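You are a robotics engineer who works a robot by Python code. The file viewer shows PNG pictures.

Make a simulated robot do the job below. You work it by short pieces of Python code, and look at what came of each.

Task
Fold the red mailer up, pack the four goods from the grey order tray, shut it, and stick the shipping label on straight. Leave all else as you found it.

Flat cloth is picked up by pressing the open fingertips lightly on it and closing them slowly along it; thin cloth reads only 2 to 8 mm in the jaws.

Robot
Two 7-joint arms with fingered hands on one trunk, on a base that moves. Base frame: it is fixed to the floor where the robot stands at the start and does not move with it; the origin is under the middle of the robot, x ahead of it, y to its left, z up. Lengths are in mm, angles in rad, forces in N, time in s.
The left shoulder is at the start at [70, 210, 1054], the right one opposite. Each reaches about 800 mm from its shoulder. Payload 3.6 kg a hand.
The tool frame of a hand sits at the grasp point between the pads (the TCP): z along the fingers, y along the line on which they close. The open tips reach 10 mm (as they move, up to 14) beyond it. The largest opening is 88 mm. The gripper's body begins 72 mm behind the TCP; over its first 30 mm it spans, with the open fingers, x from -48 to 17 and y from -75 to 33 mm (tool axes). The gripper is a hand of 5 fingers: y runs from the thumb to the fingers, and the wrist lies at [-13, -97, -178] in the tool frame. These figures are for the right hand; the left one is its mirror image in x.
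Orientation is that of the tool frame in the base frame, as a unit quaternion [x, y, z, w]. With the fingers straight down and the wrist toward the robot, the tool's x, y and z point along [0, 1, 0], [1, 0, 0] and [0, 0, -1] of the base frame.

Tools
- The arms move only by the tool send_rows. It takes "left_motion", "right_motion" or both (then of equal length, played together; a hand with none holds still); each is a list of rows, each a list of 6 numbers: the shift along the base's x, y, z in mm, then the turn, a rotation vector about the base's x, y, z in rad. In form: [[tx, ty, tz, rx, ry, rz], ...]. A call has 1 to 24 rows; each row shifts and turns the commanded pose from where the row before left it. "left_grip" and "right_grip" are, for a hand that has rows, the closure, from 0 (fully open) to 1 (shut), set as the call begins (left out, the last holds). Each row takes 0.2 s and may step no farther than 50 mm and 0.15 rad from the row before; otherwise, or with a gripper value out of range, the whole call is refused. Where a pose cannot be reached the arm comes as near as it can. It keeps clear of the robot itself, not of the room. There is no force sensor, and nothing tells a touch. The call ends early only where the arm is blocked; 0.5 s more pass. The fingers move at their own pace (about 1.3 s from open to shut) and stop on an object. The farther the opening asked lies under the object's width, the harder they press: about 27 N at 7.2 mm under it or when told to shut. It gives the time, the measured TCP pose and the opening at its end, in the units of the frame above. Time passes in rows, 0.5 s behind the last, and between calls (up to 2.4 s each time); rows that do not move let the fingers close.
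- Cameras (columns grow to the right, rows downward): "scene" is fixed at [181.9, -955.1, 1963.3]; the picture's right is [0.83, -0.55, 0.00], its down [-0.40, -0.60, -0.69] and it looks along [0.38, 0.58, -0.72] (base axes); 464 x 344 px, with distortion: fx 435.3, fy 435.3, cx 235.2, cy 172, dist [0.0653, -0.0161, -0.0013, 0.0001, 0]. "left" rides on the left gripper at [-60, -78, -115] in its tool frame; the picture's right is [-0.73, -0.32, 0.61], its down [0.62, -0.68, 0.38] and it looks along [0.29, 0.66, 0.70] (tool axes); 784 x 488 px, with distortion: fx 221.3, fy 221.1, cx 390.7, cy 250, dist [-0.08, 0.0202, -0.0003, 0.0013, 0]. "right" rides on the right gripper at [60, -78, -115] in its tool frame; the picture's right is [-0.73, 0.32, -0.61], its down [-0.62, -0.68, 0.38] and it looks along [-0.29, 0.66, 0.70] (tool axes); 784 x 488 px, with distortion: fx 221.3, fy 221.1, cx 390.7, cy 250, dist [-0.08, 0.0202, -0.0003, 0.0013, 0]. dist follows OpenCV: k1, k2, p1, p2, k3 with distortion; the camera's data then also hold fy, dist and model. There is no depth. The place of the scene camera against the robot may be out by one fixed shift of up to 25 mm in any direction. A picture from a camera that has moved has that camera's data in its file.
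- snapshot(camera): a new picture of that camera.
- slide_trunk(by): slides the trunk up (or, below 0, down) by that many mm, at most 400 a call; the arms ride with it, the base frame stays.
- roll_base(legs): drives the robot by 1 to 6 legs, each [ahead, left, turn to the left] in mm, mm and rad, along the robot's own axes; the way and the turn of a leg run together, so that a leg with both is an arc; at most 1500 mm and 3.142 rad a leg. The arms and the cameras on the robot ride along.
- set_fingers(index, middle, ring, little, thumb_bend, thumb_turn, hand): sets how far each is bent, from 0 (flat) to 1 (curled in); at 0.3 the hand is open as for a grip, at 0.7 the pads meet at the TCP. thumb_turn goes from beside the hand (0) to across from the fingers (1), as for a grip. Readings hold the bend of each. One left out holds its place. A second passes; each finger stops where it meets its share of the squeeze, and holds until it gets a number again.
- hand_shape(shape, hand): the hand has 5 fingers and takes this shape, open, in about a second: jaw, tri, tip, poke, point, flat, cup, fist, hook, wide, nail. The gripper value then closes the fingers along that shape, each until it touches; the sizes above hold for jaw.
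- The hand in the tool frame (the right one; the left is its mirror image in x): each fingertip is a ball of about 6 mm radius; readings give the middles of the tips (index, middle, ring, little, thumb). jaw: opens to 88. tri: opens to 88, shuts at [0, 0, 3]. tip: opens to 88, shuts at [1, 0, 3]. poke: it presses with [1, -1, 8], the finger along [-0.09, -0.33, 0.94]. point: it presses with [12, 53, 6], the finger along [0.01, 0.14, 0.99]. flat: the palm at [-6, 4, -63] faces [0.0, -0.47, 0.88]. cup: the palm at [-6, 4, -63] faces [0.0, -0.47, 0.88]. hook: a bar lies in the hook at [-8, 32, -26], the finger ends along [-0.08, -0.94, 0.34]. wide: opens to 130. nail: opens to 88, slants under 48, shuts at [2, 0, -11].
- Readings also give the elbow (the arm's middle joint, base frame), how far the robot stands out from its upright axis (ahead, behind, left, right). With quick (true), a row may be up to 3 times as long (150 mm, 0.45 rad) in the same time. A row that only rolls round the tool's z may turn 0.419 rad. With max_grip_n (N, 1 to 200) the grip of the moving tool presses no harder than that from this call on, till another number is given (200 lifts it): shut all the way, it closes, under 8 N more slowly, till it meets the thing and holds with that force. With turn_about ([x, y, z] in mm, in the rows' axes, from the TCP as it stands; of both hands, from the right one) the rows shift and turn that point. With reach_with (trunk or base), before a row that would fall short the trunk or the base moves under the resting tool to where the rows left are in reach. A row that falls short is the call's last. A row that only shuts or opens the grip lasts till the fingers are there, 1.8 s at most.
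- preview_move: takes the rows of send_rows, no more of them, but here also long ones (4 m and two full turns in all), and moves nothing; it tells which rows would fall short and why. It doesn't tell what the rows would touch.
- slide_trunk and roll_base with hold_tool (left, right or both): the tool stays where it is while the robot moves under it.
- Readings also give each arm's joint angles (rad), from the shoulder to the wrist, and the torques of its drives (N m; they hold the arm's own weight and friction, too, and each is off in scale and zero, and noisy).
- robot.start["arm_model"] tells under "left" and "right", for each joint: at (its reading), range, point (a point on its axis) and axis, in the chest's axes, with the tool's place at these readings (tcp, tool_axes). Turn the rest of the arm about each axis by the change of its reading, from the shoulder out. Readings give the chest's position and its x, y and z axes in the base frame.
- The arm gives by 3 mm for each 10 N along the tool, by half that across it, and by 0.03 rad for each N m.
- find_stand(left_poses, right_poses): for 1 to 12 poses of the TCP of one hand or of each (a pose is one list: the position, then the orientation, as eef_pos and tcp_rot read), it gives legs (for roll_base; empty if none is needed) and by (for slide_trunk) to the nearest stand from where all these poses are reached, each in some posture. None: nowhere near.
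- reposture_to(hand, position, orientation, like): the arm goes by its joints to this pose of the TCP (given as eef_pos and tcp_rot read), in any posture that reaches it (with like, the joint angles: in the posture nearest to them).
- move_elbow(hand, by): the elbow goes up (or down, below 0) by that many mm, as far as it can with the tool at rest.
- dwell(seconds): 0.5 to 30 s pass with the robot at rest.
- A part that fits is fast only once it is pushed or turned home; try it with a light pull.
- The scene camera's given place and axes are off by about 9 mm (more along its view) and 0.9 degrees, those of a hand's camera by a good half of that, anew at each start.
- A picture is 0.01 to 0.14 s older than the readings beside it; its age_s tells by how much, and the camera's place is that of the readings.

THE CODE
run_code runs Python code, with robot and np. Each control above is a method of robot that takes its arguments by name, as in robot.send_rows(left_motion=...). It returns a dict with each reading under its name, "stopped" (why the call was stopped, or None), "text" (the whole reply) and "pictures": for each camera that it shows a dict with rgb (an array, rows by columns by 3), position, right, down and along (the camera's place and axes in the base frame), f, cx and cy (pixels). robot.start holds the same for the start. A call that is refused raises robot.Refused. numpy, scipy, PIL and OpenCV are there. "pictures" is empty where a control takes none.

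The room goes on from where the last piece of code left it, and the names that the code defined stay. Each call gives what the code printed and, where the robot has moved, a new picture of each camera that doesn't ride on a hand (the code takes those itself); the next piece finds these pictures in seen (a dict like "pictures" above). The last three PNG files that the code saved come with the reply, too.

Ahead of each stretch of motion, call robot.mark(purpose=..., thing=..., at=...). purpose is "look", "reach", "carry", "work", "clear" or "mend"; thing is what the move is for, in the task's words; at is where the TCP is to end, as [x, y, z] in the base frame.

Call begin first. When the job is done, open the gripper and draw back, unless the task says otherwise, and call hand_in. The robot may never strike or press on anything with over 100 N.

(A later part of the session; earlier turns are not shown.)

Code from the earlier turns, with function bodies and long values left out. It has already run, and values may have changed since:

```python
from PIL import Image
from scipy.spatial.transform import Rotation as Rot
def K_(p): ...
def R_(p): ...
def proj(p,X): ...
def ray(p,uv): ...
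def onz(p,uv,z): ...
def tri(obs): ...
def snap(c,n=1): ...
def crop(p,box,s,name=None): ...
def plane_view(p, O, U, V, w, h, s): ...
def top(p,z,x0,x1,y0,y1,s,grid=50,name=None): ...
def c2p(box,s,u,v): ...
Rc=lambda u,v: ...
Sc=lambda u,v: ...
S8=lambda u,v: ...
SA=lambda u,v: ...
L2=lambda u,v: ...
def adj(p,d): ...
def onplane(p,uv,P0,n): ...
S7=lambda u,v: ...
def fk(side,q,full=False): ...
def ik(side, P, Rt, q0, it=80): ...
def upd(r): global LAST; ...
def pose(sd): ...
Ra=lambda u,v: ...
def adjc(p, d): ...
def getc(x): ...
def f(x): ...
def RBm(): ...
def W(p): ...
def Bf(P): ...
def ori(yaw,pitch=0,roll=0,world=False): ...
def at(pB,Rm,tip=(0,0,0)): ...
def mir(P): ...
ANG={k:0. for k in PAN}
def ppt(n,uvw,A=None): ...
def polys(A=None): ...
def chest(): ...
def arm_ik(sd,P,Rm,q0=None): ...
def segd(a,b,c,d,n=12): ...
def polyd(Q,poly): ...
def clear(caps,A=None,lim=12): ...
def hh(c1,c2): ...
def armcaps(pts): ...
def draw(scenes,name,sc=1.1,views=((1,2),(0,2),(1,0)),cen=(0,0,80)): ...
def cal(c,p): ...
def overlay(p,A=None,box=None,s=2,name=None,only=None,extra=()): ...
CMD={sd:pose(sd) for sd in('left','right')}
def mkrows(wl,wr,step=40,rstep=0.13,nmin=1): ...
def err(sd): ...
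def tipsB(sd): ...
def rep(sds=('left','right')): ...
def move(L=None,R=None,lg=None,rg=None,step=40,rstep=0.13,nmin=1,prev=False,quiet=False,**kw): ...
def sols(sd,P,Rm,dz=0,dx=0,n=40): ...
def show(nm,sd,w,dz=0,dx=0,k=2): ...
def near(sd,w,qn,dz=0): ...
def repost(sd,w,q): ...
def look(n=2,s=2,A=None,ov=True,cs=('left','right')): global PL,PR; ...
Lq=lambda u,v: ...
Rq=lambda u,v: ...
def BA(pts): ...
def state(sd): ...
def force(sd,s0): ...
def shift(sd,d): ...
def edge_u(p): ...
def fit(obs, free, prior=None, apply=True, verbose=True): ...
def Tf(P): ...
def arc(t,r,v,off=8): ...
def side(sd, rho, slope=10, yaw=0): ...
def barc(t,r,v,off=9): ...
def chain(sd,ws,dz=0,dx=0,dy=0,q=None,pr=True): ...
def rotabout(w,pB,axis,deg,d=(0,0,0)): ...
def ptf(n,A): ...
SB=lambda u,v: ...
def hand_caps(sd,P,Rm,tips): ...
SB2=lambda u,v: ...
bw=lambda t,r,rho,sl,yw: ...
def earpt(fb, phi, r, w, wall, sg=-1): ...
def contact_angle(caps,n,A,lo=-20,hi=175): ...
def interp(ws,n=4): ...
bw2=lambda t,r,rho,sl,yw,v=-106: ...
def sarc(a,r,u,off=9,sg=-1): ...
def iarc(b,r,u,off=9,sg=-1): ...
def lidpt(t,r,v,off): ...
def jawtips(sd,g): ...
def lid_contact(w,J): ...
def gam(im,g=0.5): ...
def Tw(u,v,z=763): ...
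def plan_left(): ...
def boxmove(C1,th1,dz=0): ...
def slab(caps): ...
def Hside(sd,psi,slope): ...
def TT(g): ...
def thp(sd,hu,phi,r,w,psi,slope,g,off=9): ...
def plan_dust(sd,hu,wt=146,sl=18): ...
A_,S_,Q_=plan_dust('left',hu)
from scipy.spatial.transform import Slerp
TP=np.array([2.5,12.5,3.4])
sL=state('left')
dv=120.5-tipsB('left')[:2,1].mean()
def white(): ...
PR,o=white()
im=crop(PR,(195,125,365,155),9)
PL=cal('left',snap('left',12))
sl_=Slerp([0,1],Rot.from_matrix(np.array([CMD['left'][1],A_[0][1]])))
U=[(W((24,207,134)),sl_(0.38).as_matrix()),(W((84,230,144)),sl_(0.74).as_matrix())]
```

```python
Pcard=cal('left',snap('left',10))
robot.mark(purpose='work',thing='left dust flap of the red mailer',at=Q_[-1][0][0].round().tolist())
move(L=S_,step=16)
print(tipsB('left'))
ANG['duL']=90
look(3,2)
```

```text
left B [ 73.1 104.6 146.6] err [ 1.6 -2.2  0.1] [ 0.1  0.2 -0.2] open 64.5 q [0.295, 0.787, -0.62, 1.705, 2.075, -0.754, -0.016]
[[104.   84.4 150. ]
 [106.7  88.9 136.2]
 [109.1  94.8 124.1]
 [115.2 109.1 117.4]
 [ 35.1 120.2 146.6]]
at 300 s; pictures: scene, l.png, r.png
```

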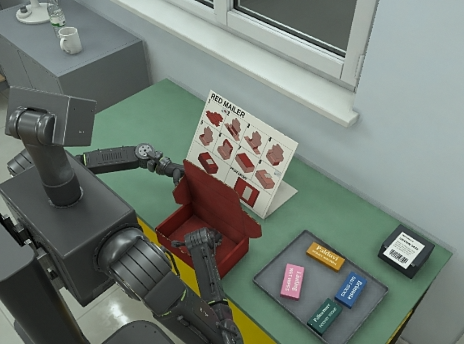

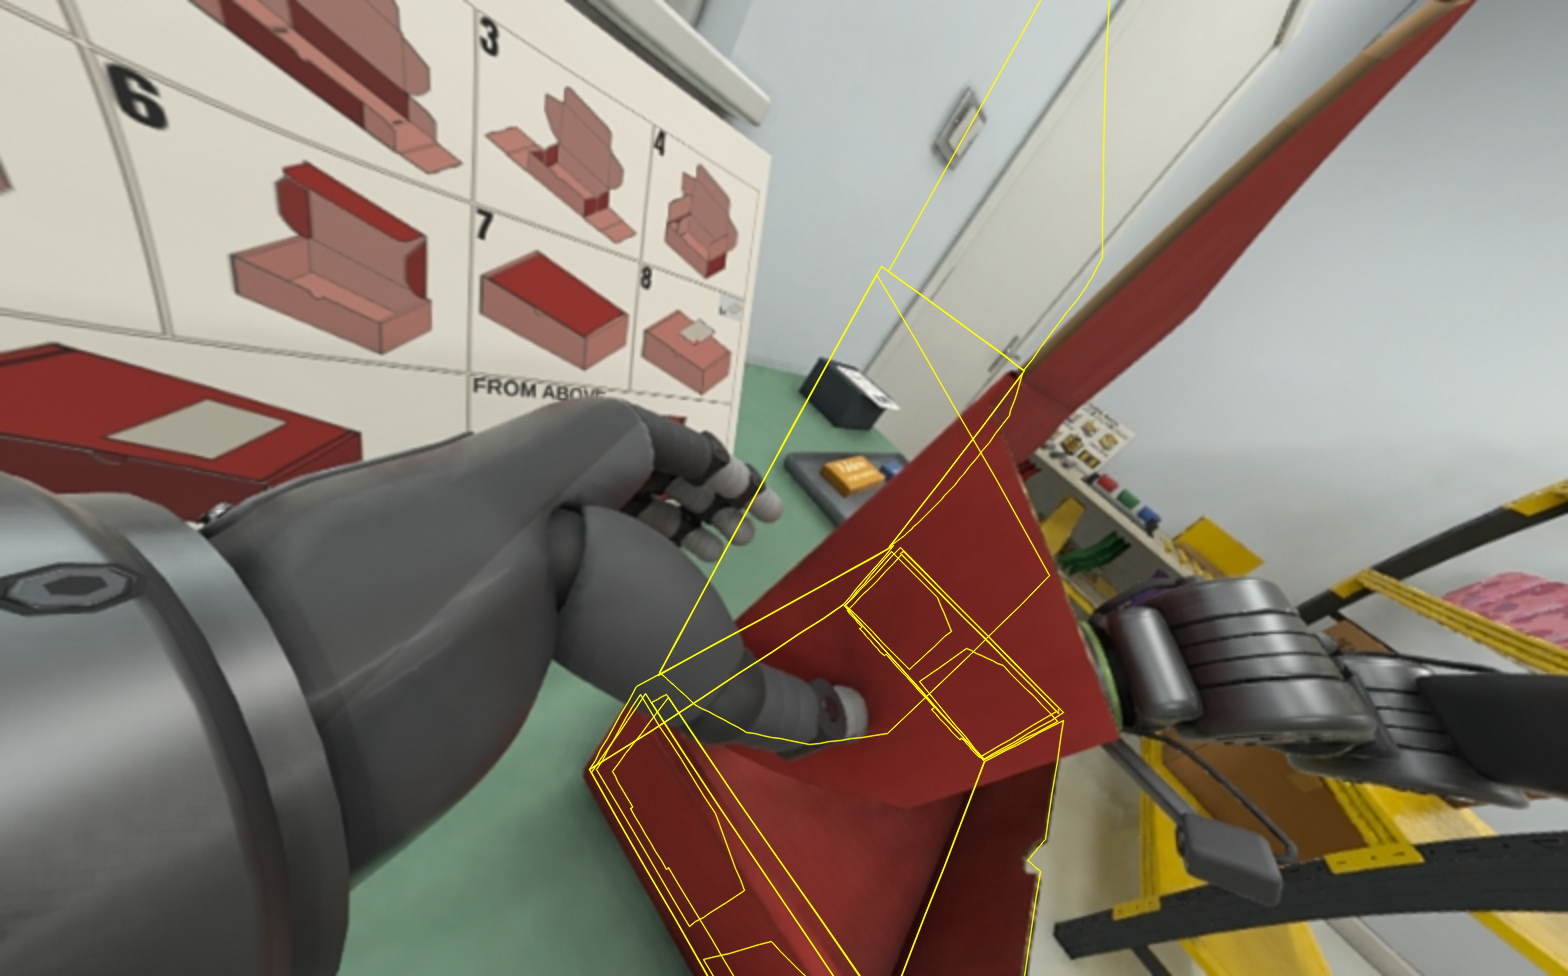

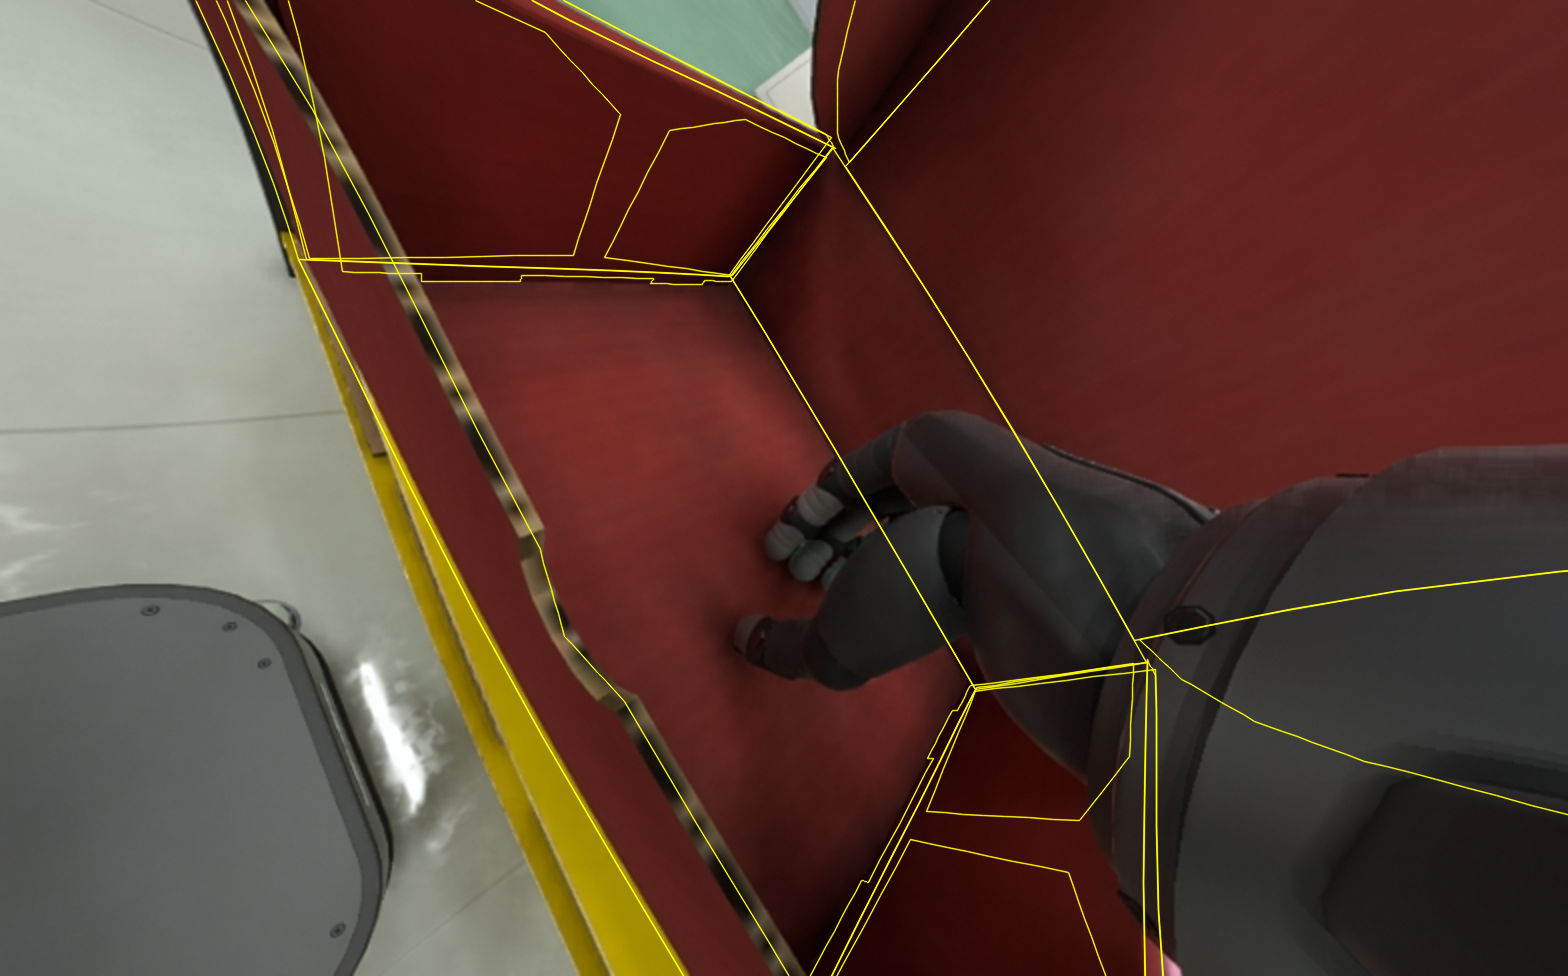

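```python
fit([(PL,L2(1117,739),'duL',(288,183,-3)),(PL,L2(910,806),'duL',(228,184,-3)),(PL,L2(1012,375),'lid',(321,114,-3))],['lid','duL'])
for w,g in Q_[:2]:
    move(L=[w],lg=g,step=10,nmin=2); print(tipsB('left')[[0,1,4]].tolist())
ANG['duL']=140; ANG['lid']=-1
look(3,2)
```

```text
{'lid': 13.3, 'duL': 96.3} res [8.6 9.  2.4]
left B [ 72.3  91.5 148.6] err [-0.  -2.4  2. ] [ 0.1  0.  -0.3] open 48.6 q [0.239, 0.827, -0.663, 1.841, 1.941, -0.48, 0.155]
[[101.9, 79.0, 153.0], [101.5, 82.9, 139.0], [41.6, 98.0, 148.0]]
left B [ 79.6  78.3 148.3] err [ 1.1 -3.4  1.5] [0.  0.1 0. ] open 35.9 q [0.278, 0.852, -0.777, 1.894, 1.759, -0.284, 0.37]
[[100.2, 70.2, 152.3], [103.6, 75.1, 139.7], [53.8, 80.2, 147.3]]
at 303 s; pictures: scene, l.png, r.png
```

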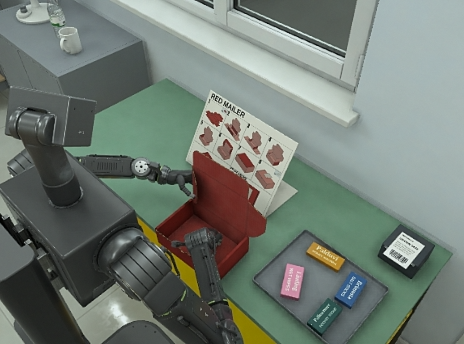

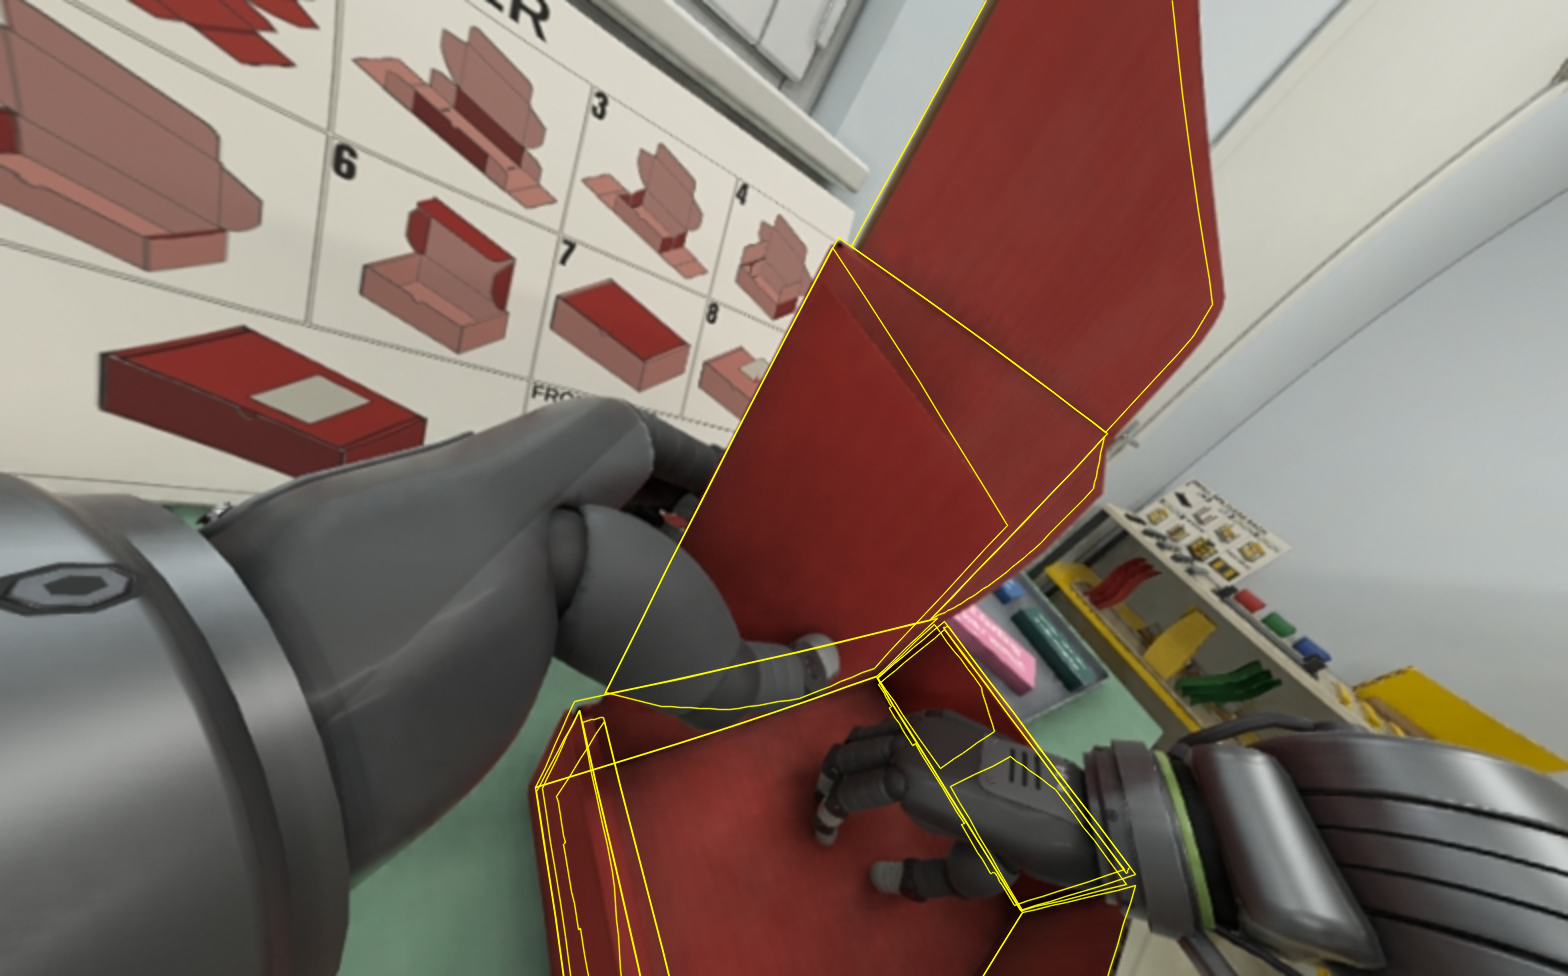

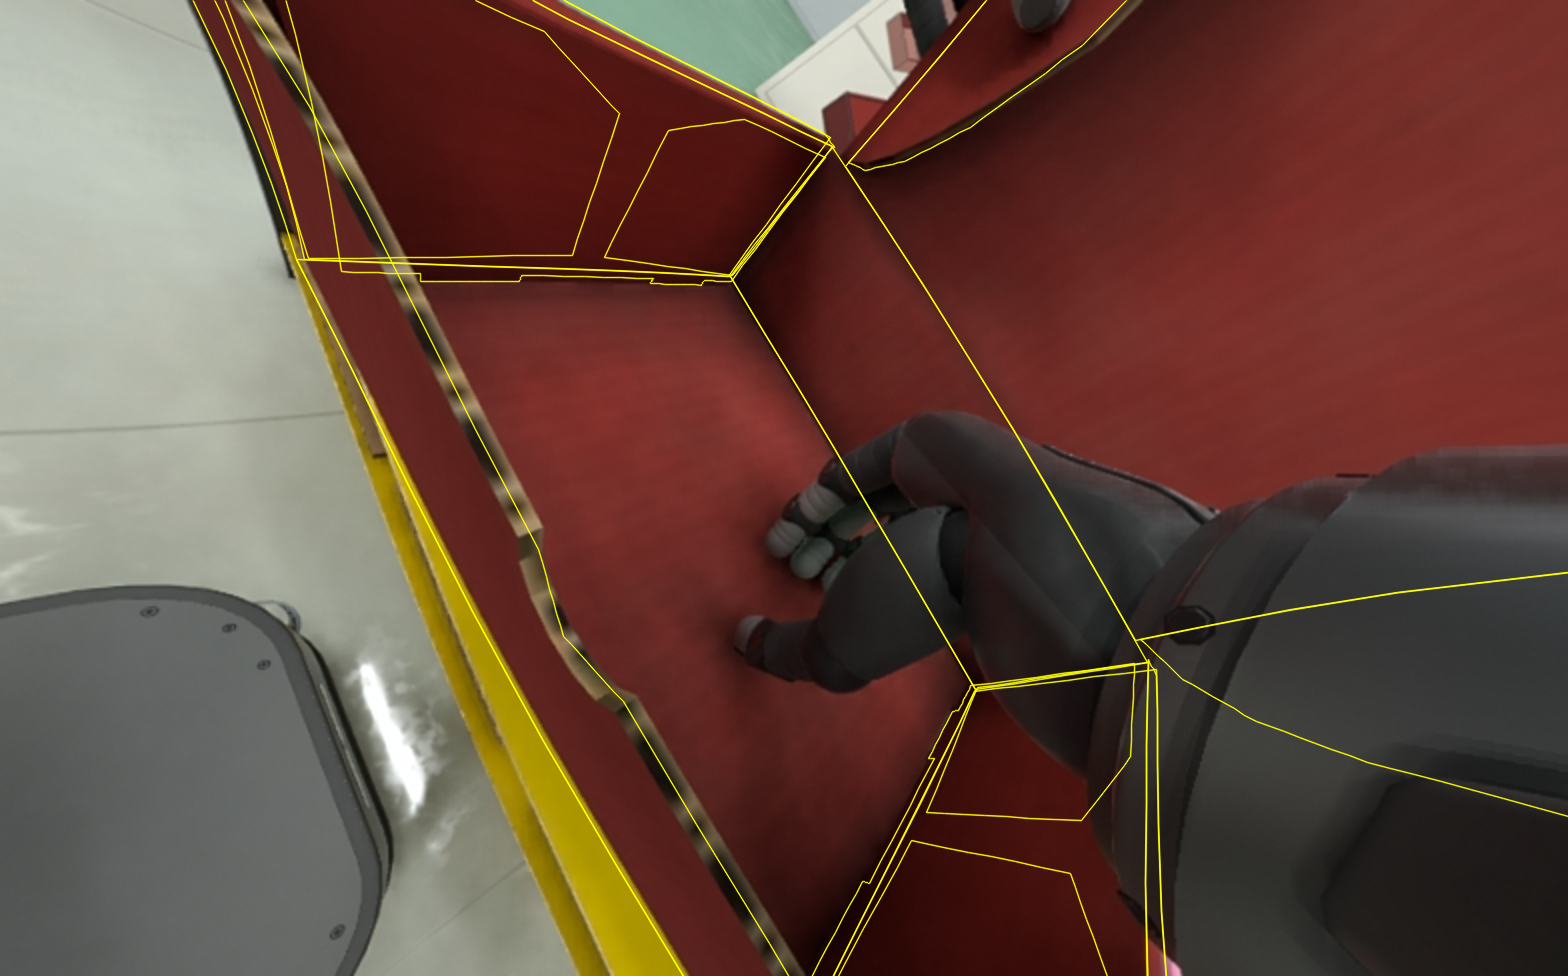

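```python
w,g=Q_[2]
move(L=[w],lg=g,step=10,nmin=2); print(tipsB('left')[[0,1,4]].tolist())
ANG['duL']=163
look(3,2,cs=())
overlay(PR,box=(380,0,700,130),s=5,name='a.png',only=['duL']); overlay(PL,box=(280,80,620,400),s=4,name='b.png',only=['duL','lid']);
```

```text
left B [ 88.2  69.9 148.9] err [ 1.  -4.1  2. ] [-0.1  0.   0.1] open 24.7 q [0.347, 0.867, -0.887, 1.911, 1.412, -0.161, 0.757]
[[102.7, 63.3, 153.2], [104.3, 69.3, 139.7], [72.0, 71.0, 147.3]]
at 304 s; pictures: scene, a.png, b.png
```

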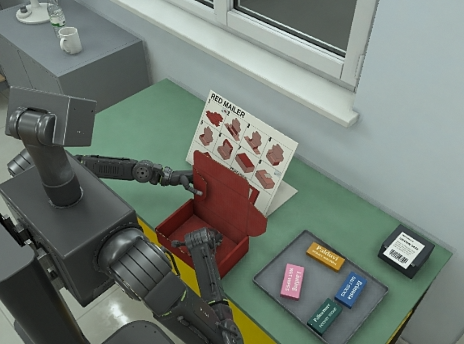

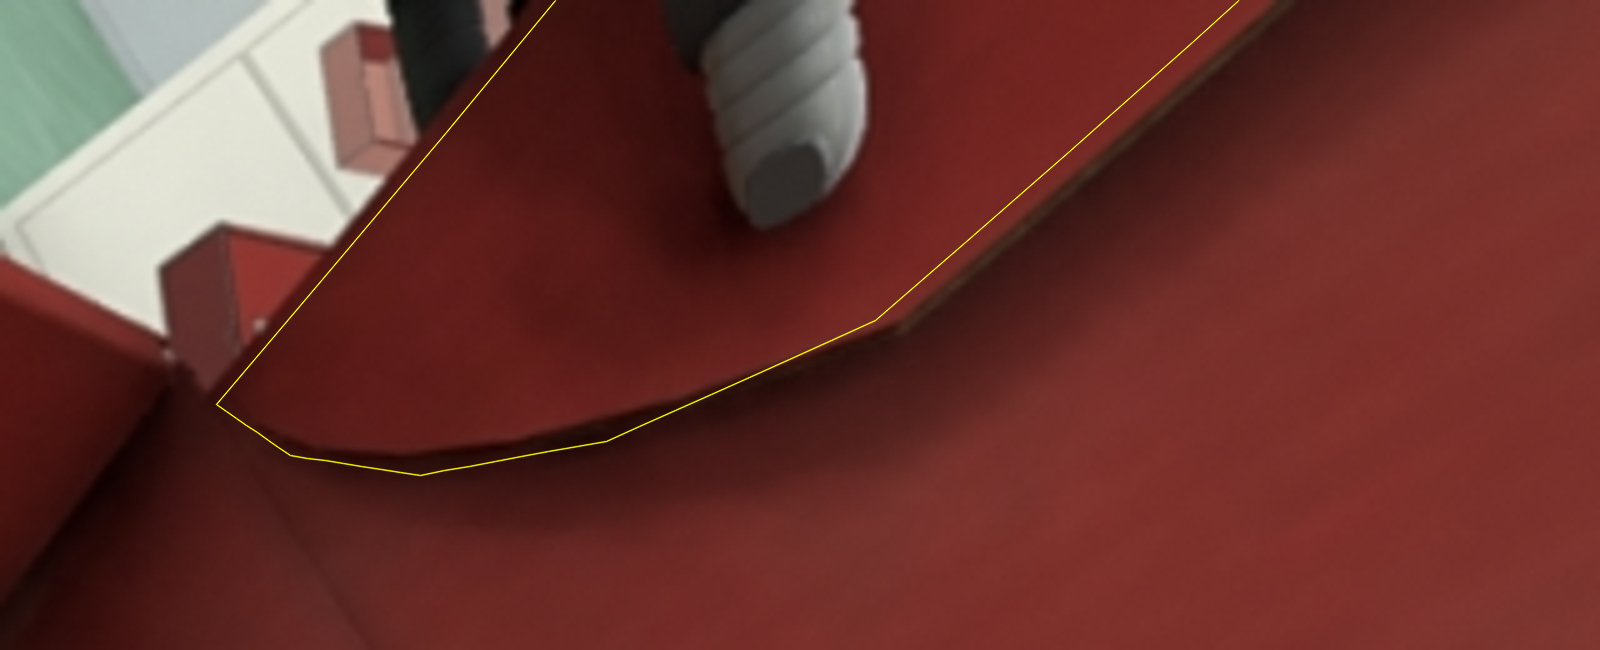

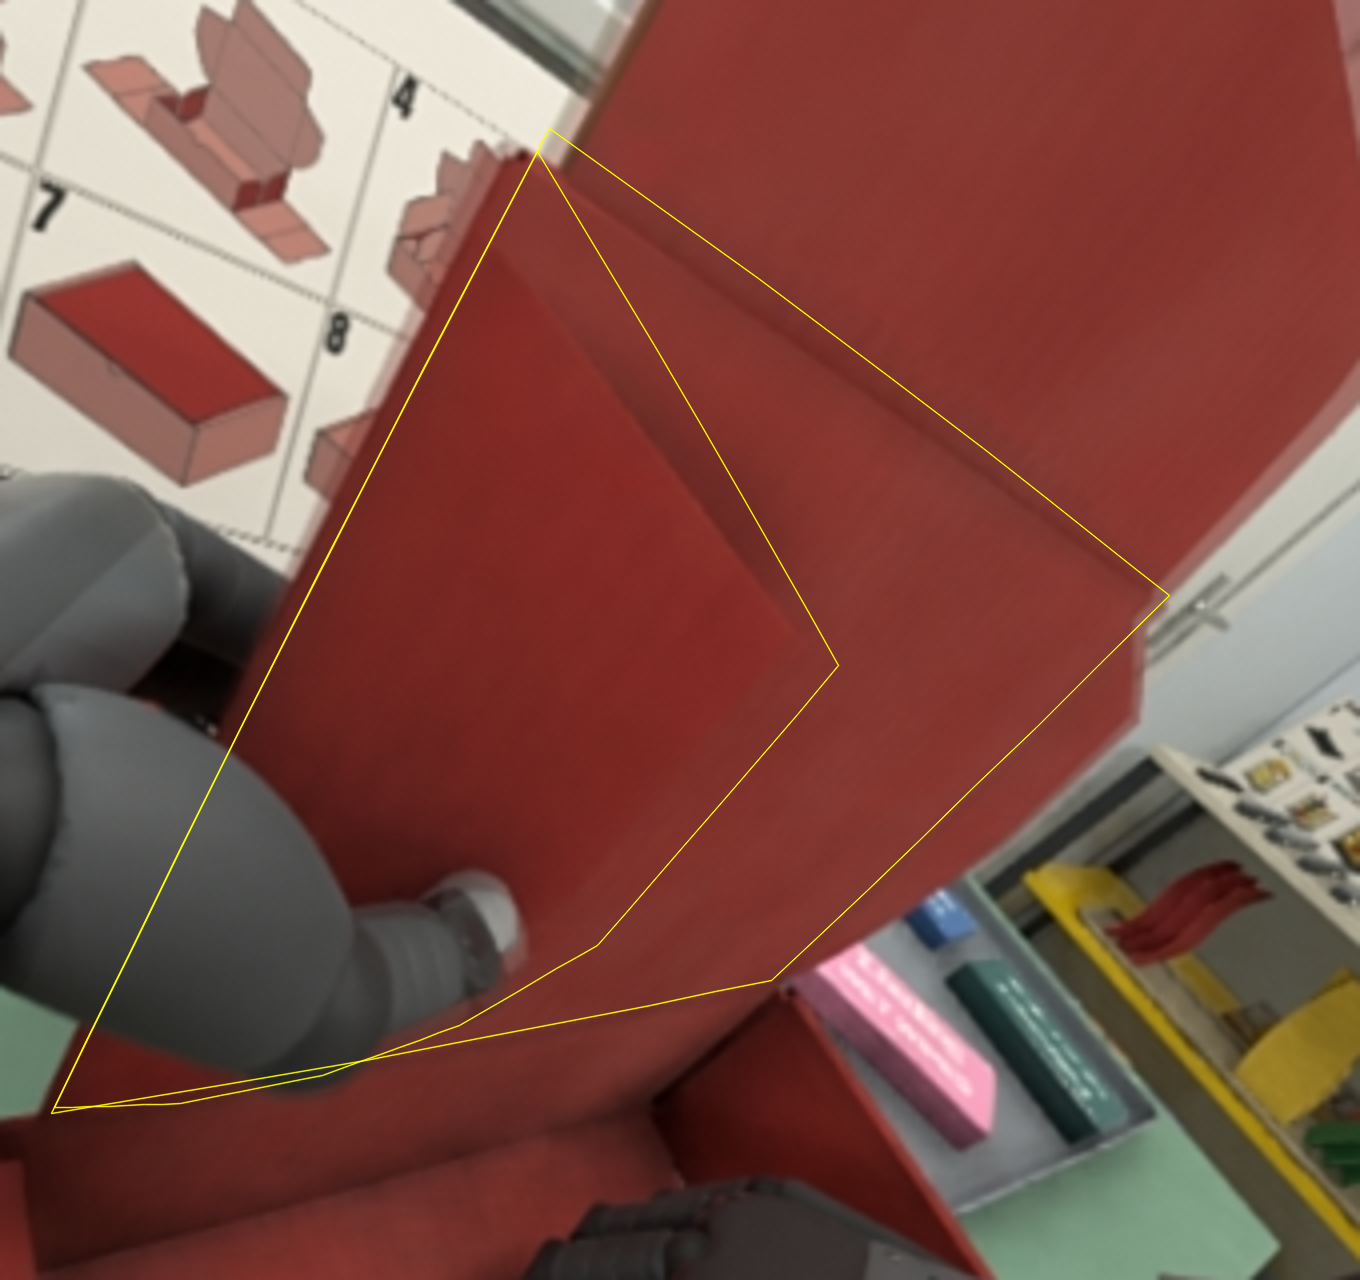

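```python
robot.mark(purpose='clear',thing='left dust flap of the red mailer',at=W((60,150,150)).round().tolist())
wo=at((38,160,150),Hside('left',-18,24),TT(.3))
move(L=[Q_[1][0],Q_[0][0],S_[-1],wo],lg=0.3,step=20)
ANG['duL']=90; ANG['lid']=0
look(3,2)
```

```text
left B [ 75.1 146.4 151.7] err [ 1.  -3.5  1. ] [-0.  -0.1 -0.1] open 62.2 q [0.255, 0.969, -0.635, 1.826, 2.077, -0.579, 0.026]
at 306 s; pictures: scene, l.png, r.png
```

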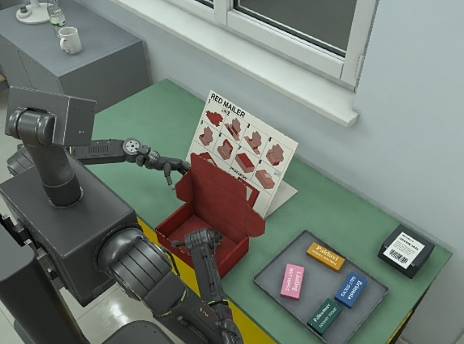

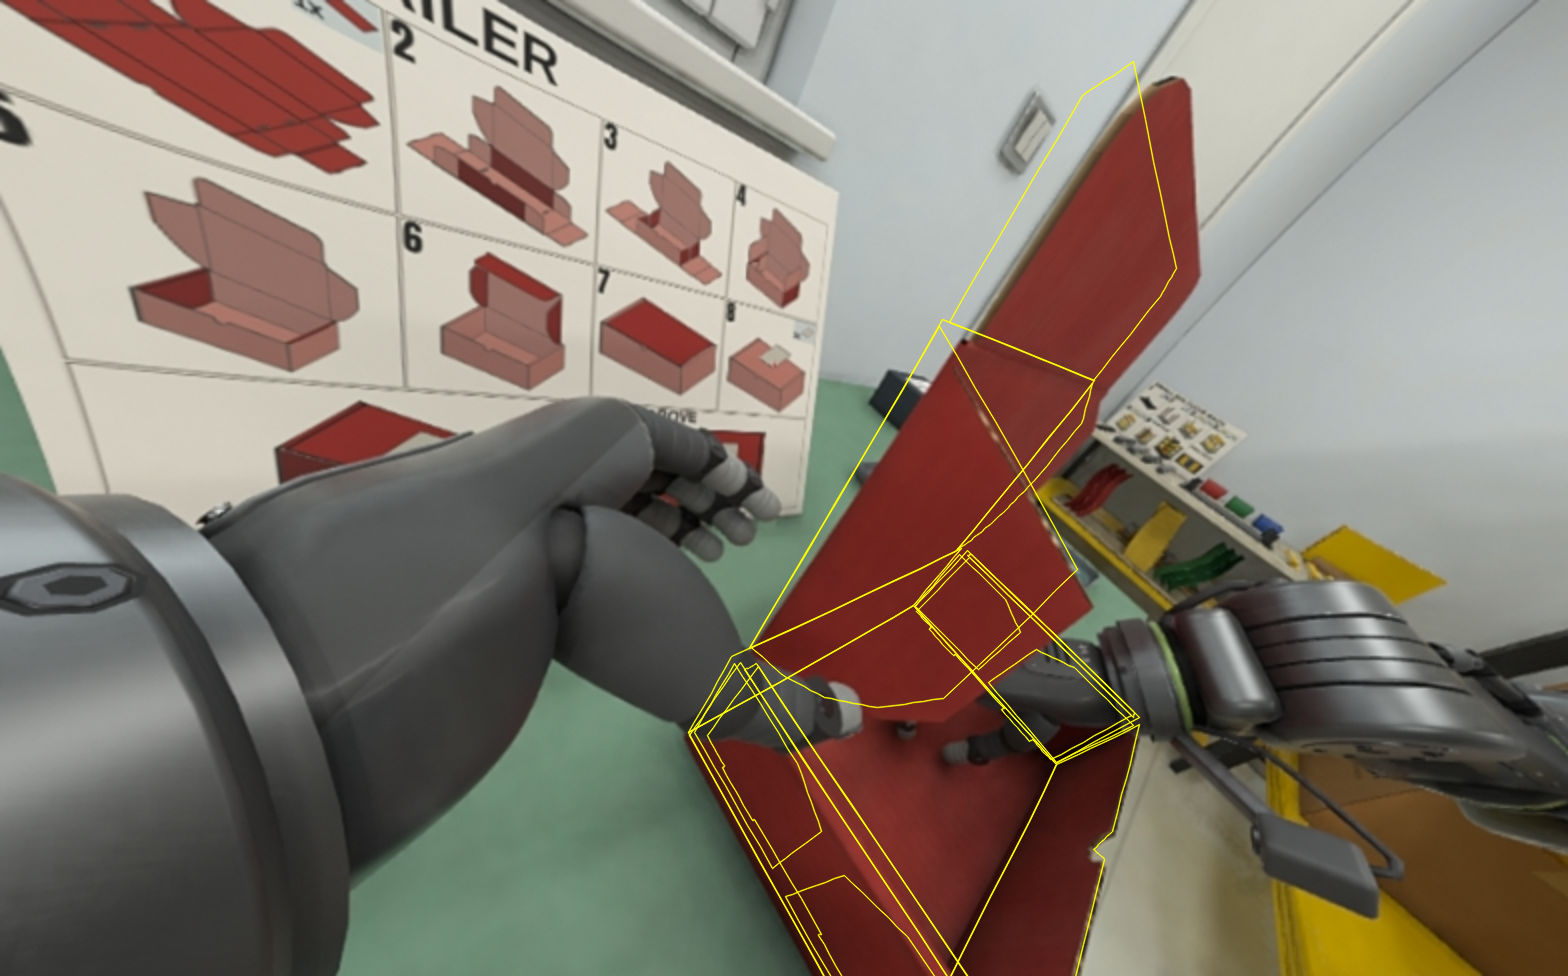

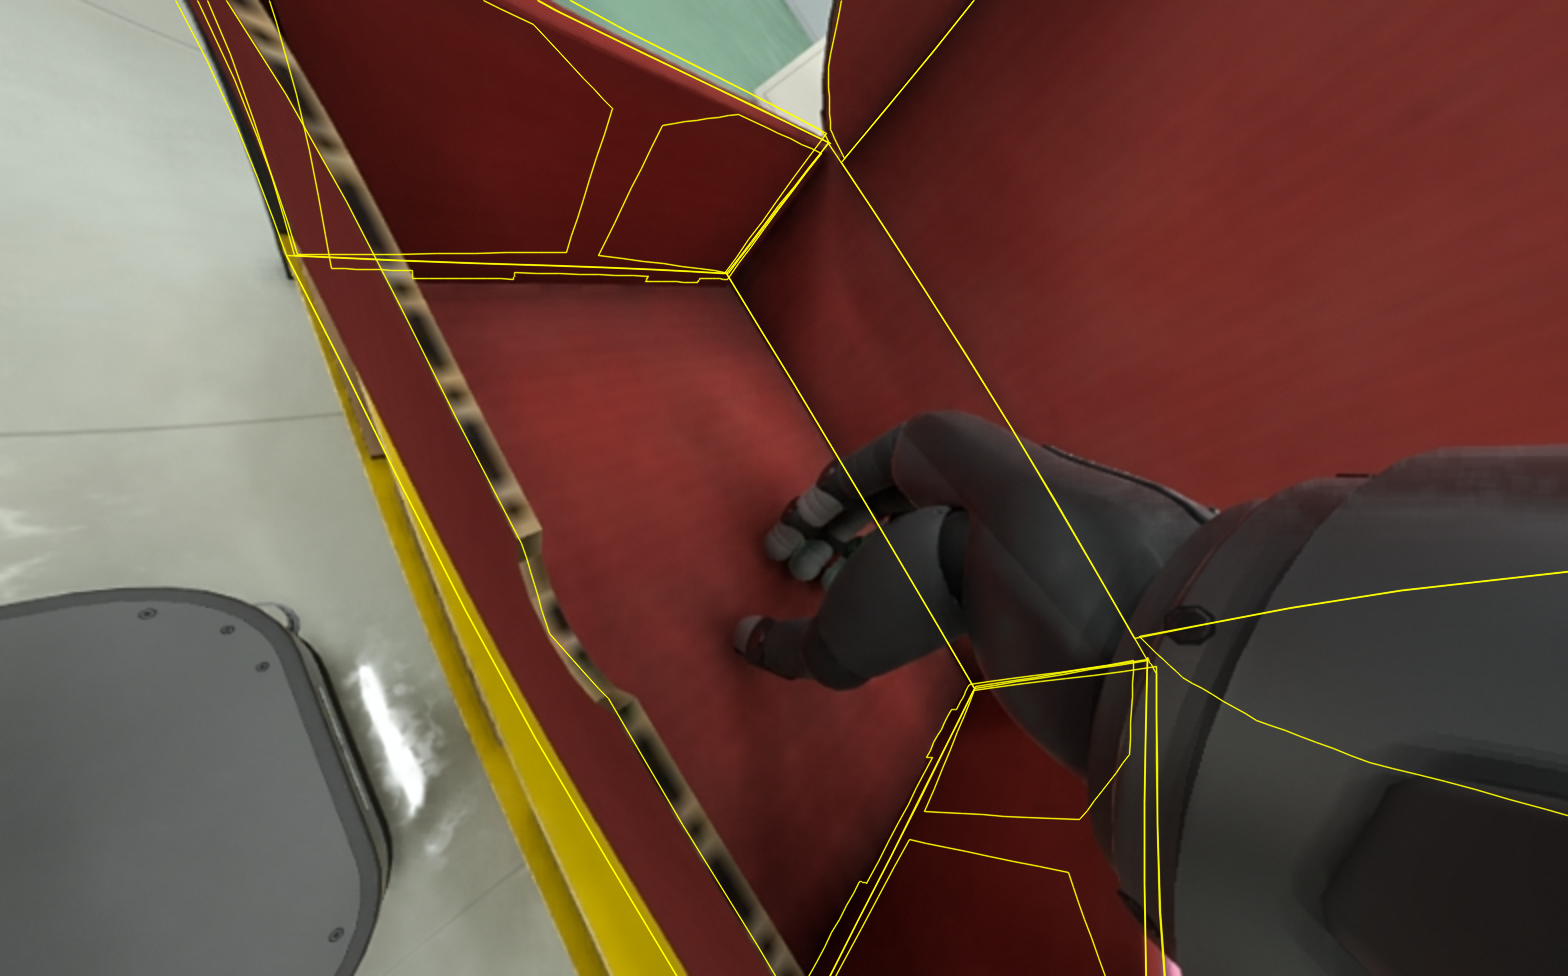

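```python
fit([(PL,L2(1092,606),'duL',(288,183,-3)),(PL,L2(942,721),'duL',(228,184,-3)),(PL,L2(963,342),'lid',(321,114,-3)),(PL,L2(1199,275),'tuck',(391,-96)),(PR,L2(823,85),'duL',(182,155))],['lid','duL'])
TPR=np.array([-2.5,12.5,3.4])
sl_=Slerp([0,1],Rot.from_matrix(np.array([CMD['left'][1],ori(-30,4)])))
Lw=[(W((30,172,152)),sl_(0.2).as_matrix()),(W((-42,140,146)),sl_(0.55).as_matrix()),(W((-40,65,122)),sl_(0.85).as_matrix()),at((-10,26,65),ori(-27,2),(0,0,10)),at((-6,20,18),ori(-26,0),(0,0,10))]
Rw=[at((-6,-22,30),ori(28,1),(0,0,10)),at((-6,-36,75),ori(38,3),(0,0,10)),at((-4,-80,112),ori(62,4)),at((-2,-116,106),ori(82,2),TPR),at((-2,-121,97),ori(87,0),TPR)]
print([round(float(o[3]),2) for o in chain('left',interp([CMD['left']]+Lw,2),pr=False)])
print([round(float(o[3]),2) for o in chain('right',interp([CMD['right']]+Rw,2),pr=False)])
for a,b in zip(interp([CMD['left']]+Lw,3),interp([CMD['right']]+Rw,3)):
    cl=hand_caps('left',*a,jawtips('left',.55)); cr=hand_caps('right',*b,jawtips('right',.8))
    print(Bf(a[0]).round(),hh(cl,cr),clear(cl,lim=12),{k:v for k,v in clear(cr,lim=10).items() if k[1] not in('base','table')})
```

```text
{'lid': 3.7, 'duL': 91.7} res [0.1 1.8 5.2 3.1 4.4]
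[0.57, 0.46, 0.24, 0.04, 0.02, 0.06, 0.03, 0.0, 0.05, 0.1]
[0.26, 0.21, 0.23, 0.24, 0.28, 0.32, 0.39, 0.4, 0.37, 0.34]
[ 59. 157. 151.] (168, 't0', 'palm') {} {}
[ 45. 165. 152.] (164, 't0', 'palm') {} {}
[ 30. 172. 152.] (162, 't0', 'palm') {} {}
[  6. 161. 150.] (147, 't0', 'palm') {} {}
[-18. 151. 148.] (136, 't0', 'palm') {} {}
[-42. 140. 146.] (131, 't0', 'f0') {} {}
[-41. 115. 138.] (114, 't0', 'f0') {('f1', 'duL'): 5, ('t1', 'duL'): 7, ('f2', 'duL'): 9, ('t2', 'duL'): 11} {}
[-41.  90. 130.] (100, 't0', 'f0') {('f2', 'duL'): 5, ('t2', 'duL'): 8, ('f3', 'duL'): 1, ('t3', 'duL'): 3} {}
[-40.  65. 122.] (83, 'f0', 'f0') {} {}
[-30.  52. 106.] (81, 'f0', 'f0') {} {}
[-20.  39.  91.] (84, 'f0', 'f0') {} {}
[-10.  26.  75.] (88, 'f0', 'f1') {} {}
[-9. 24. 59.] (88, 'palm', 'f1') {} {}
[-7. 22. 44.] (89, 'palm', 'f1') {} {}
[-6. 20. 28.] (92, 'palm', 'f1') {} {}
at 306 s; pictures: none, as the robot has not moved
```

```python
sl_=Slerp([0,1],Rot.from_matrix(np.array([CMD['left'][1],ori(-58,4)])))
Lw=[(W((25,172,150)),sl_(0.25).as_matrix()),(W((-45,138,138)),sl_(0.65).as_matrix()),(W((-42,70,116)),sl_(1).as_matrix()),at((-12,30,62),ori(-45,1),(0,0,10)),at((-6,22,18),ori(-38,0),(0,0,10))]
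print([round(float(o[3]),2) for o in chain('left',interp([CMD['left']]+Lw,2),pr=False)])
for a,b in zip(interp([CMD['left']]+Lw,3),interp([CMD['right']]+Rw,3)):
    cl=hand_caps('left',*a,jawtips('left',.7)); cr=hand_caps('right',*b,jawtips('right',.8))
    print(Bf(a[0]).round(),hh(cl,cr),clear(cl,lim=14))
```

```text
[0.6, 0.49, 0.31, 0.13, 0.1, 0.11, 0.21, 0.16, 0.18, 0.2]
[ 58. 157. 150.] (166, 't0', 'palm') {}
[ 41. 165. 150.] (162, 't0', 'palm') {}
[ 25. 172. 150.] (160, 't0', 'palm') {}
[  2. 161. 146.] (144, 't0', 'palm') {}
[-22. 149. 142.] (134, 't0', 'palm') {}
[-45. 138. 138.] (126, 'f0', 'palm') {}
[-44. 115. 131.] (111, 'f0', 'palm') {('f2', 'duL'): 6, ('t2', 'duL'): 7, ('f3', 'duL'): 7, ('t3', 'duL'): 8}
[-43.  93. 123.] (93, 'f0', 'f0') {('palm', 'duL'): 4, ('f3', 'duL'): 7, ('t3', 'duL'): 13}
[-42.  70. 116.] (78, 'f0', 'f0') {}
[-32.  57. 101.] (75, 'f0', 'f0') {}
[-22.  43.  87.] (78, 'f0', 'f0') {}
[-12.  30.  72.] (86, 'f0', 'f1') {}
[-10.  27.  57.] (88, 'palm', 'f0') {}
[-8. 25. 43.] (89, 'palm', 'f1') {}
[-6. 22. 28.] (91, 'palm', 'f1') {}
at 306 s; pictures: none, as the robot has not moved
```

```python
Lw=[(W((22,172,150)),sl_(0.25).as_matrix()),(W((-54,140,136)),sl_(0.65).as_matrix()),(W((-50,70,114)),sl_(1).as_matrix()),at((-12,30,62),ori(-45,1),(0,0,10)),at((-6,22,18),ori(-38,0),(0,0,10))]
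print([round(float(o[3]),2) for o in chain('left',interp([CMD['left']]+Lw,2),pr=False)])
TPR=np.array([-2.5,18,3.4])
Rw=[at((-6,-22,30),ori(28,1),(0,0,10)),at((-6,-36,75),ori(38,3),(0,0,10)),at((-4,-85,114),ori(62,4)),at((-2,-116,108),ori(82,2),TPR),at((-2,-122,97),ori(88,0),TPR)]
robot.mark(purpose='reach',thing='red mailer',at=Lw[-1][0].round().tolist())
move(L=Lw,R=Rw,lg=0.72,step=32)
sL=state('left')
move(L=[at((-6,22,-10),ori(-38,0),(0,0,10))],nmin=3)
print(force('left',sL),tipsB('left'),tipsB('right'))
look(6,2)
```

```text
[0.59, 0.48, 0.3, 0.11, 0.08, 0.1, 0.2, 0.16, 0.18, 0.2]
left B [-5.6 19.1 30.8] err [ 0.4 -2.9  2.8] [-0.2 -0.2  0. ] open 24.8 q [0.311, 0.475, -1.054, 2.065, 0.161, -1.223, 0.595]
right B [  -3.3 -141.4  100.4] err [ 1.9 -1.5  0. ] [ 0.2  0.1 -0.1] open 23.9 q [0.62, 0.997, -0.951, 1.993, 1.539, -1.101, -0.885]
left B [-4.9 18.6  9.4] err [ 1.1 -3.4  9.4] [ 0.  -0.1 -0.1] open 25.9 q [0.293, 0.464, -1.063, 1.995, 0.141, -1.155, 0.59]
(array([-1.8,  1.5, 15.6]), array([  1.6,  -1.7, -22.1])) [[  7.    2.1   6.2]
 [ 16.   13.8   5.8]
 [ 24.4  24.4   8.9]
 [ 33.7  33.8  19. ]
 [-19.   30.4   7.3]] [[ -10.7 -123.1   97.6]
 [   6.2 -123.4   97.5]
 [  18.6 -122.4  100.7]
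 [  31.7 -122.1  110.5]
 [  -5.7 -159.6   97.7]]
at 312 s; pictures: scene, l.png, r.png
```

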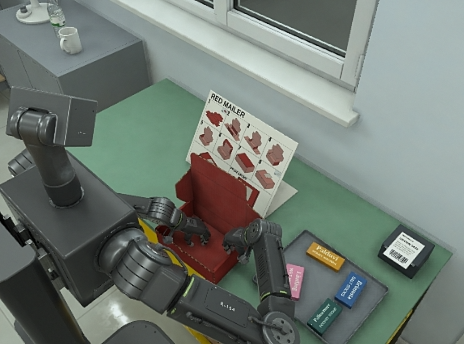

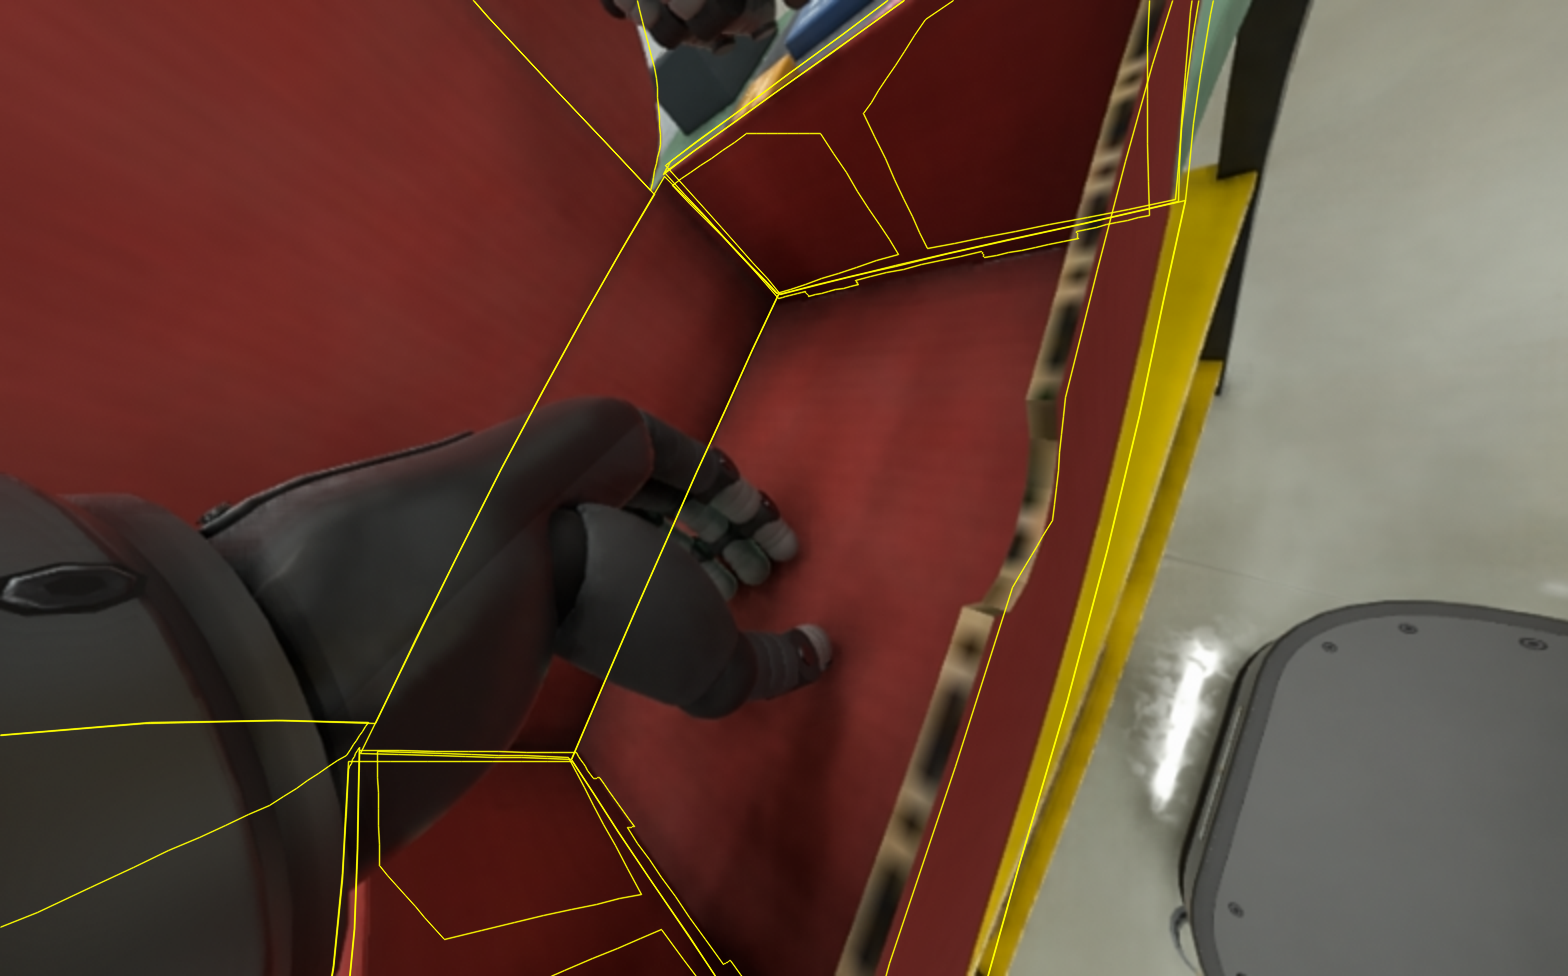

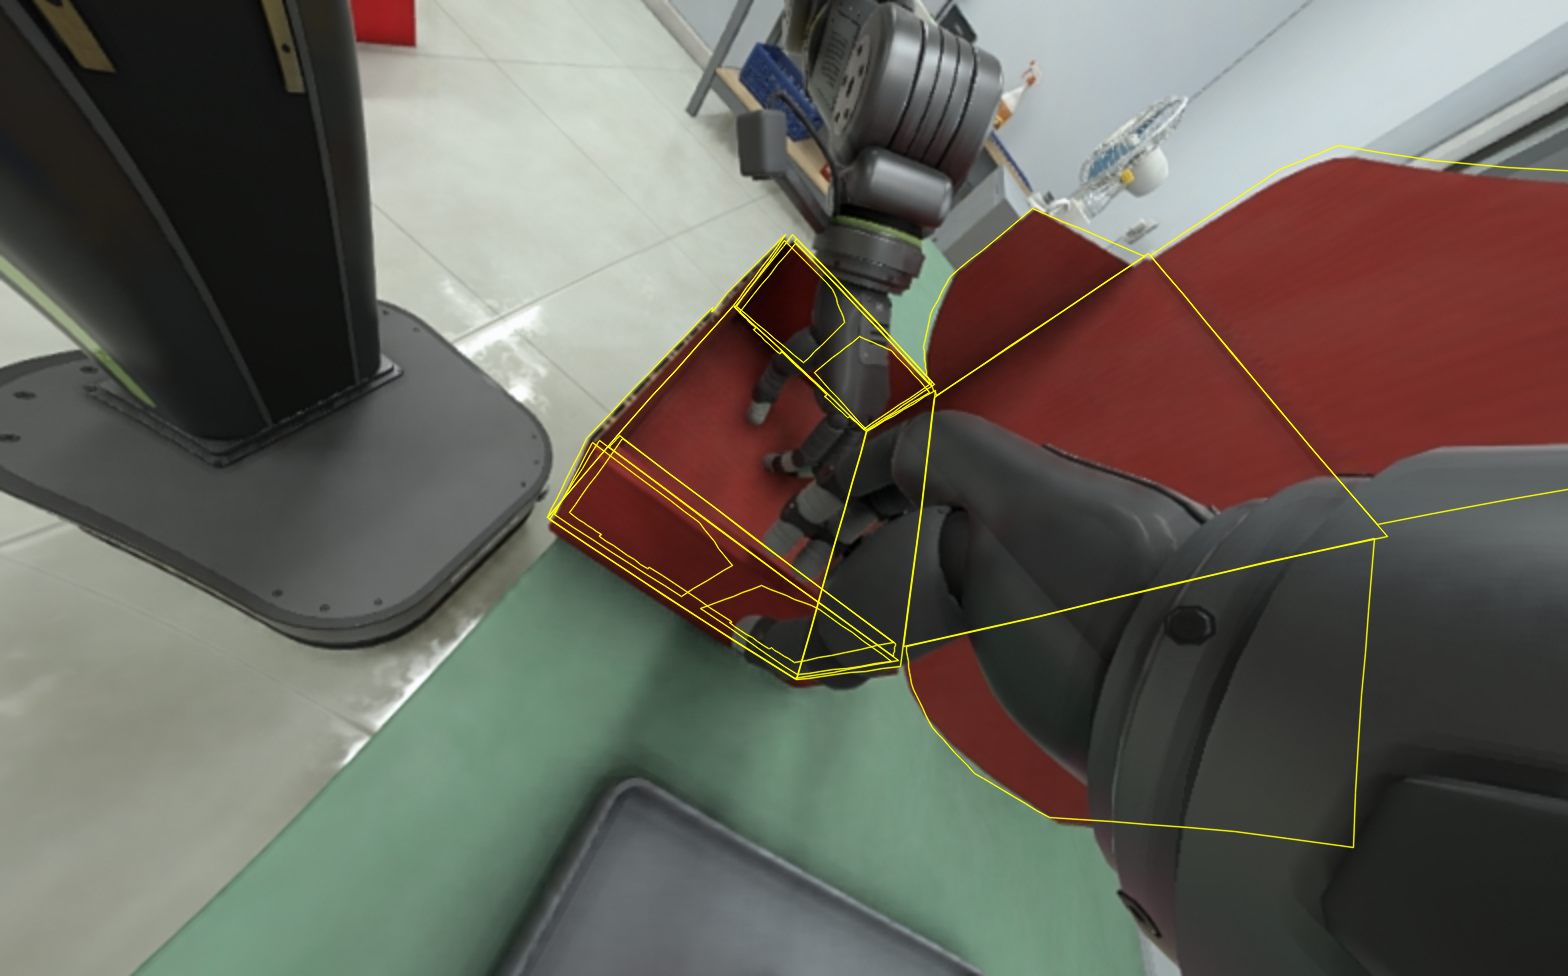

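```python
PL=cal('left',snap('left',10))
im=crop(PL,(380,110,550,160),9); Image.fromarray(gam(im,0.55)).save('b.png')
im=crop(PL,(300,0,480,110),8); Image.fromarray(gam(im,0.7)).save('a.png')
```

```text
at 312 s; pictures: b.png, a.png
```

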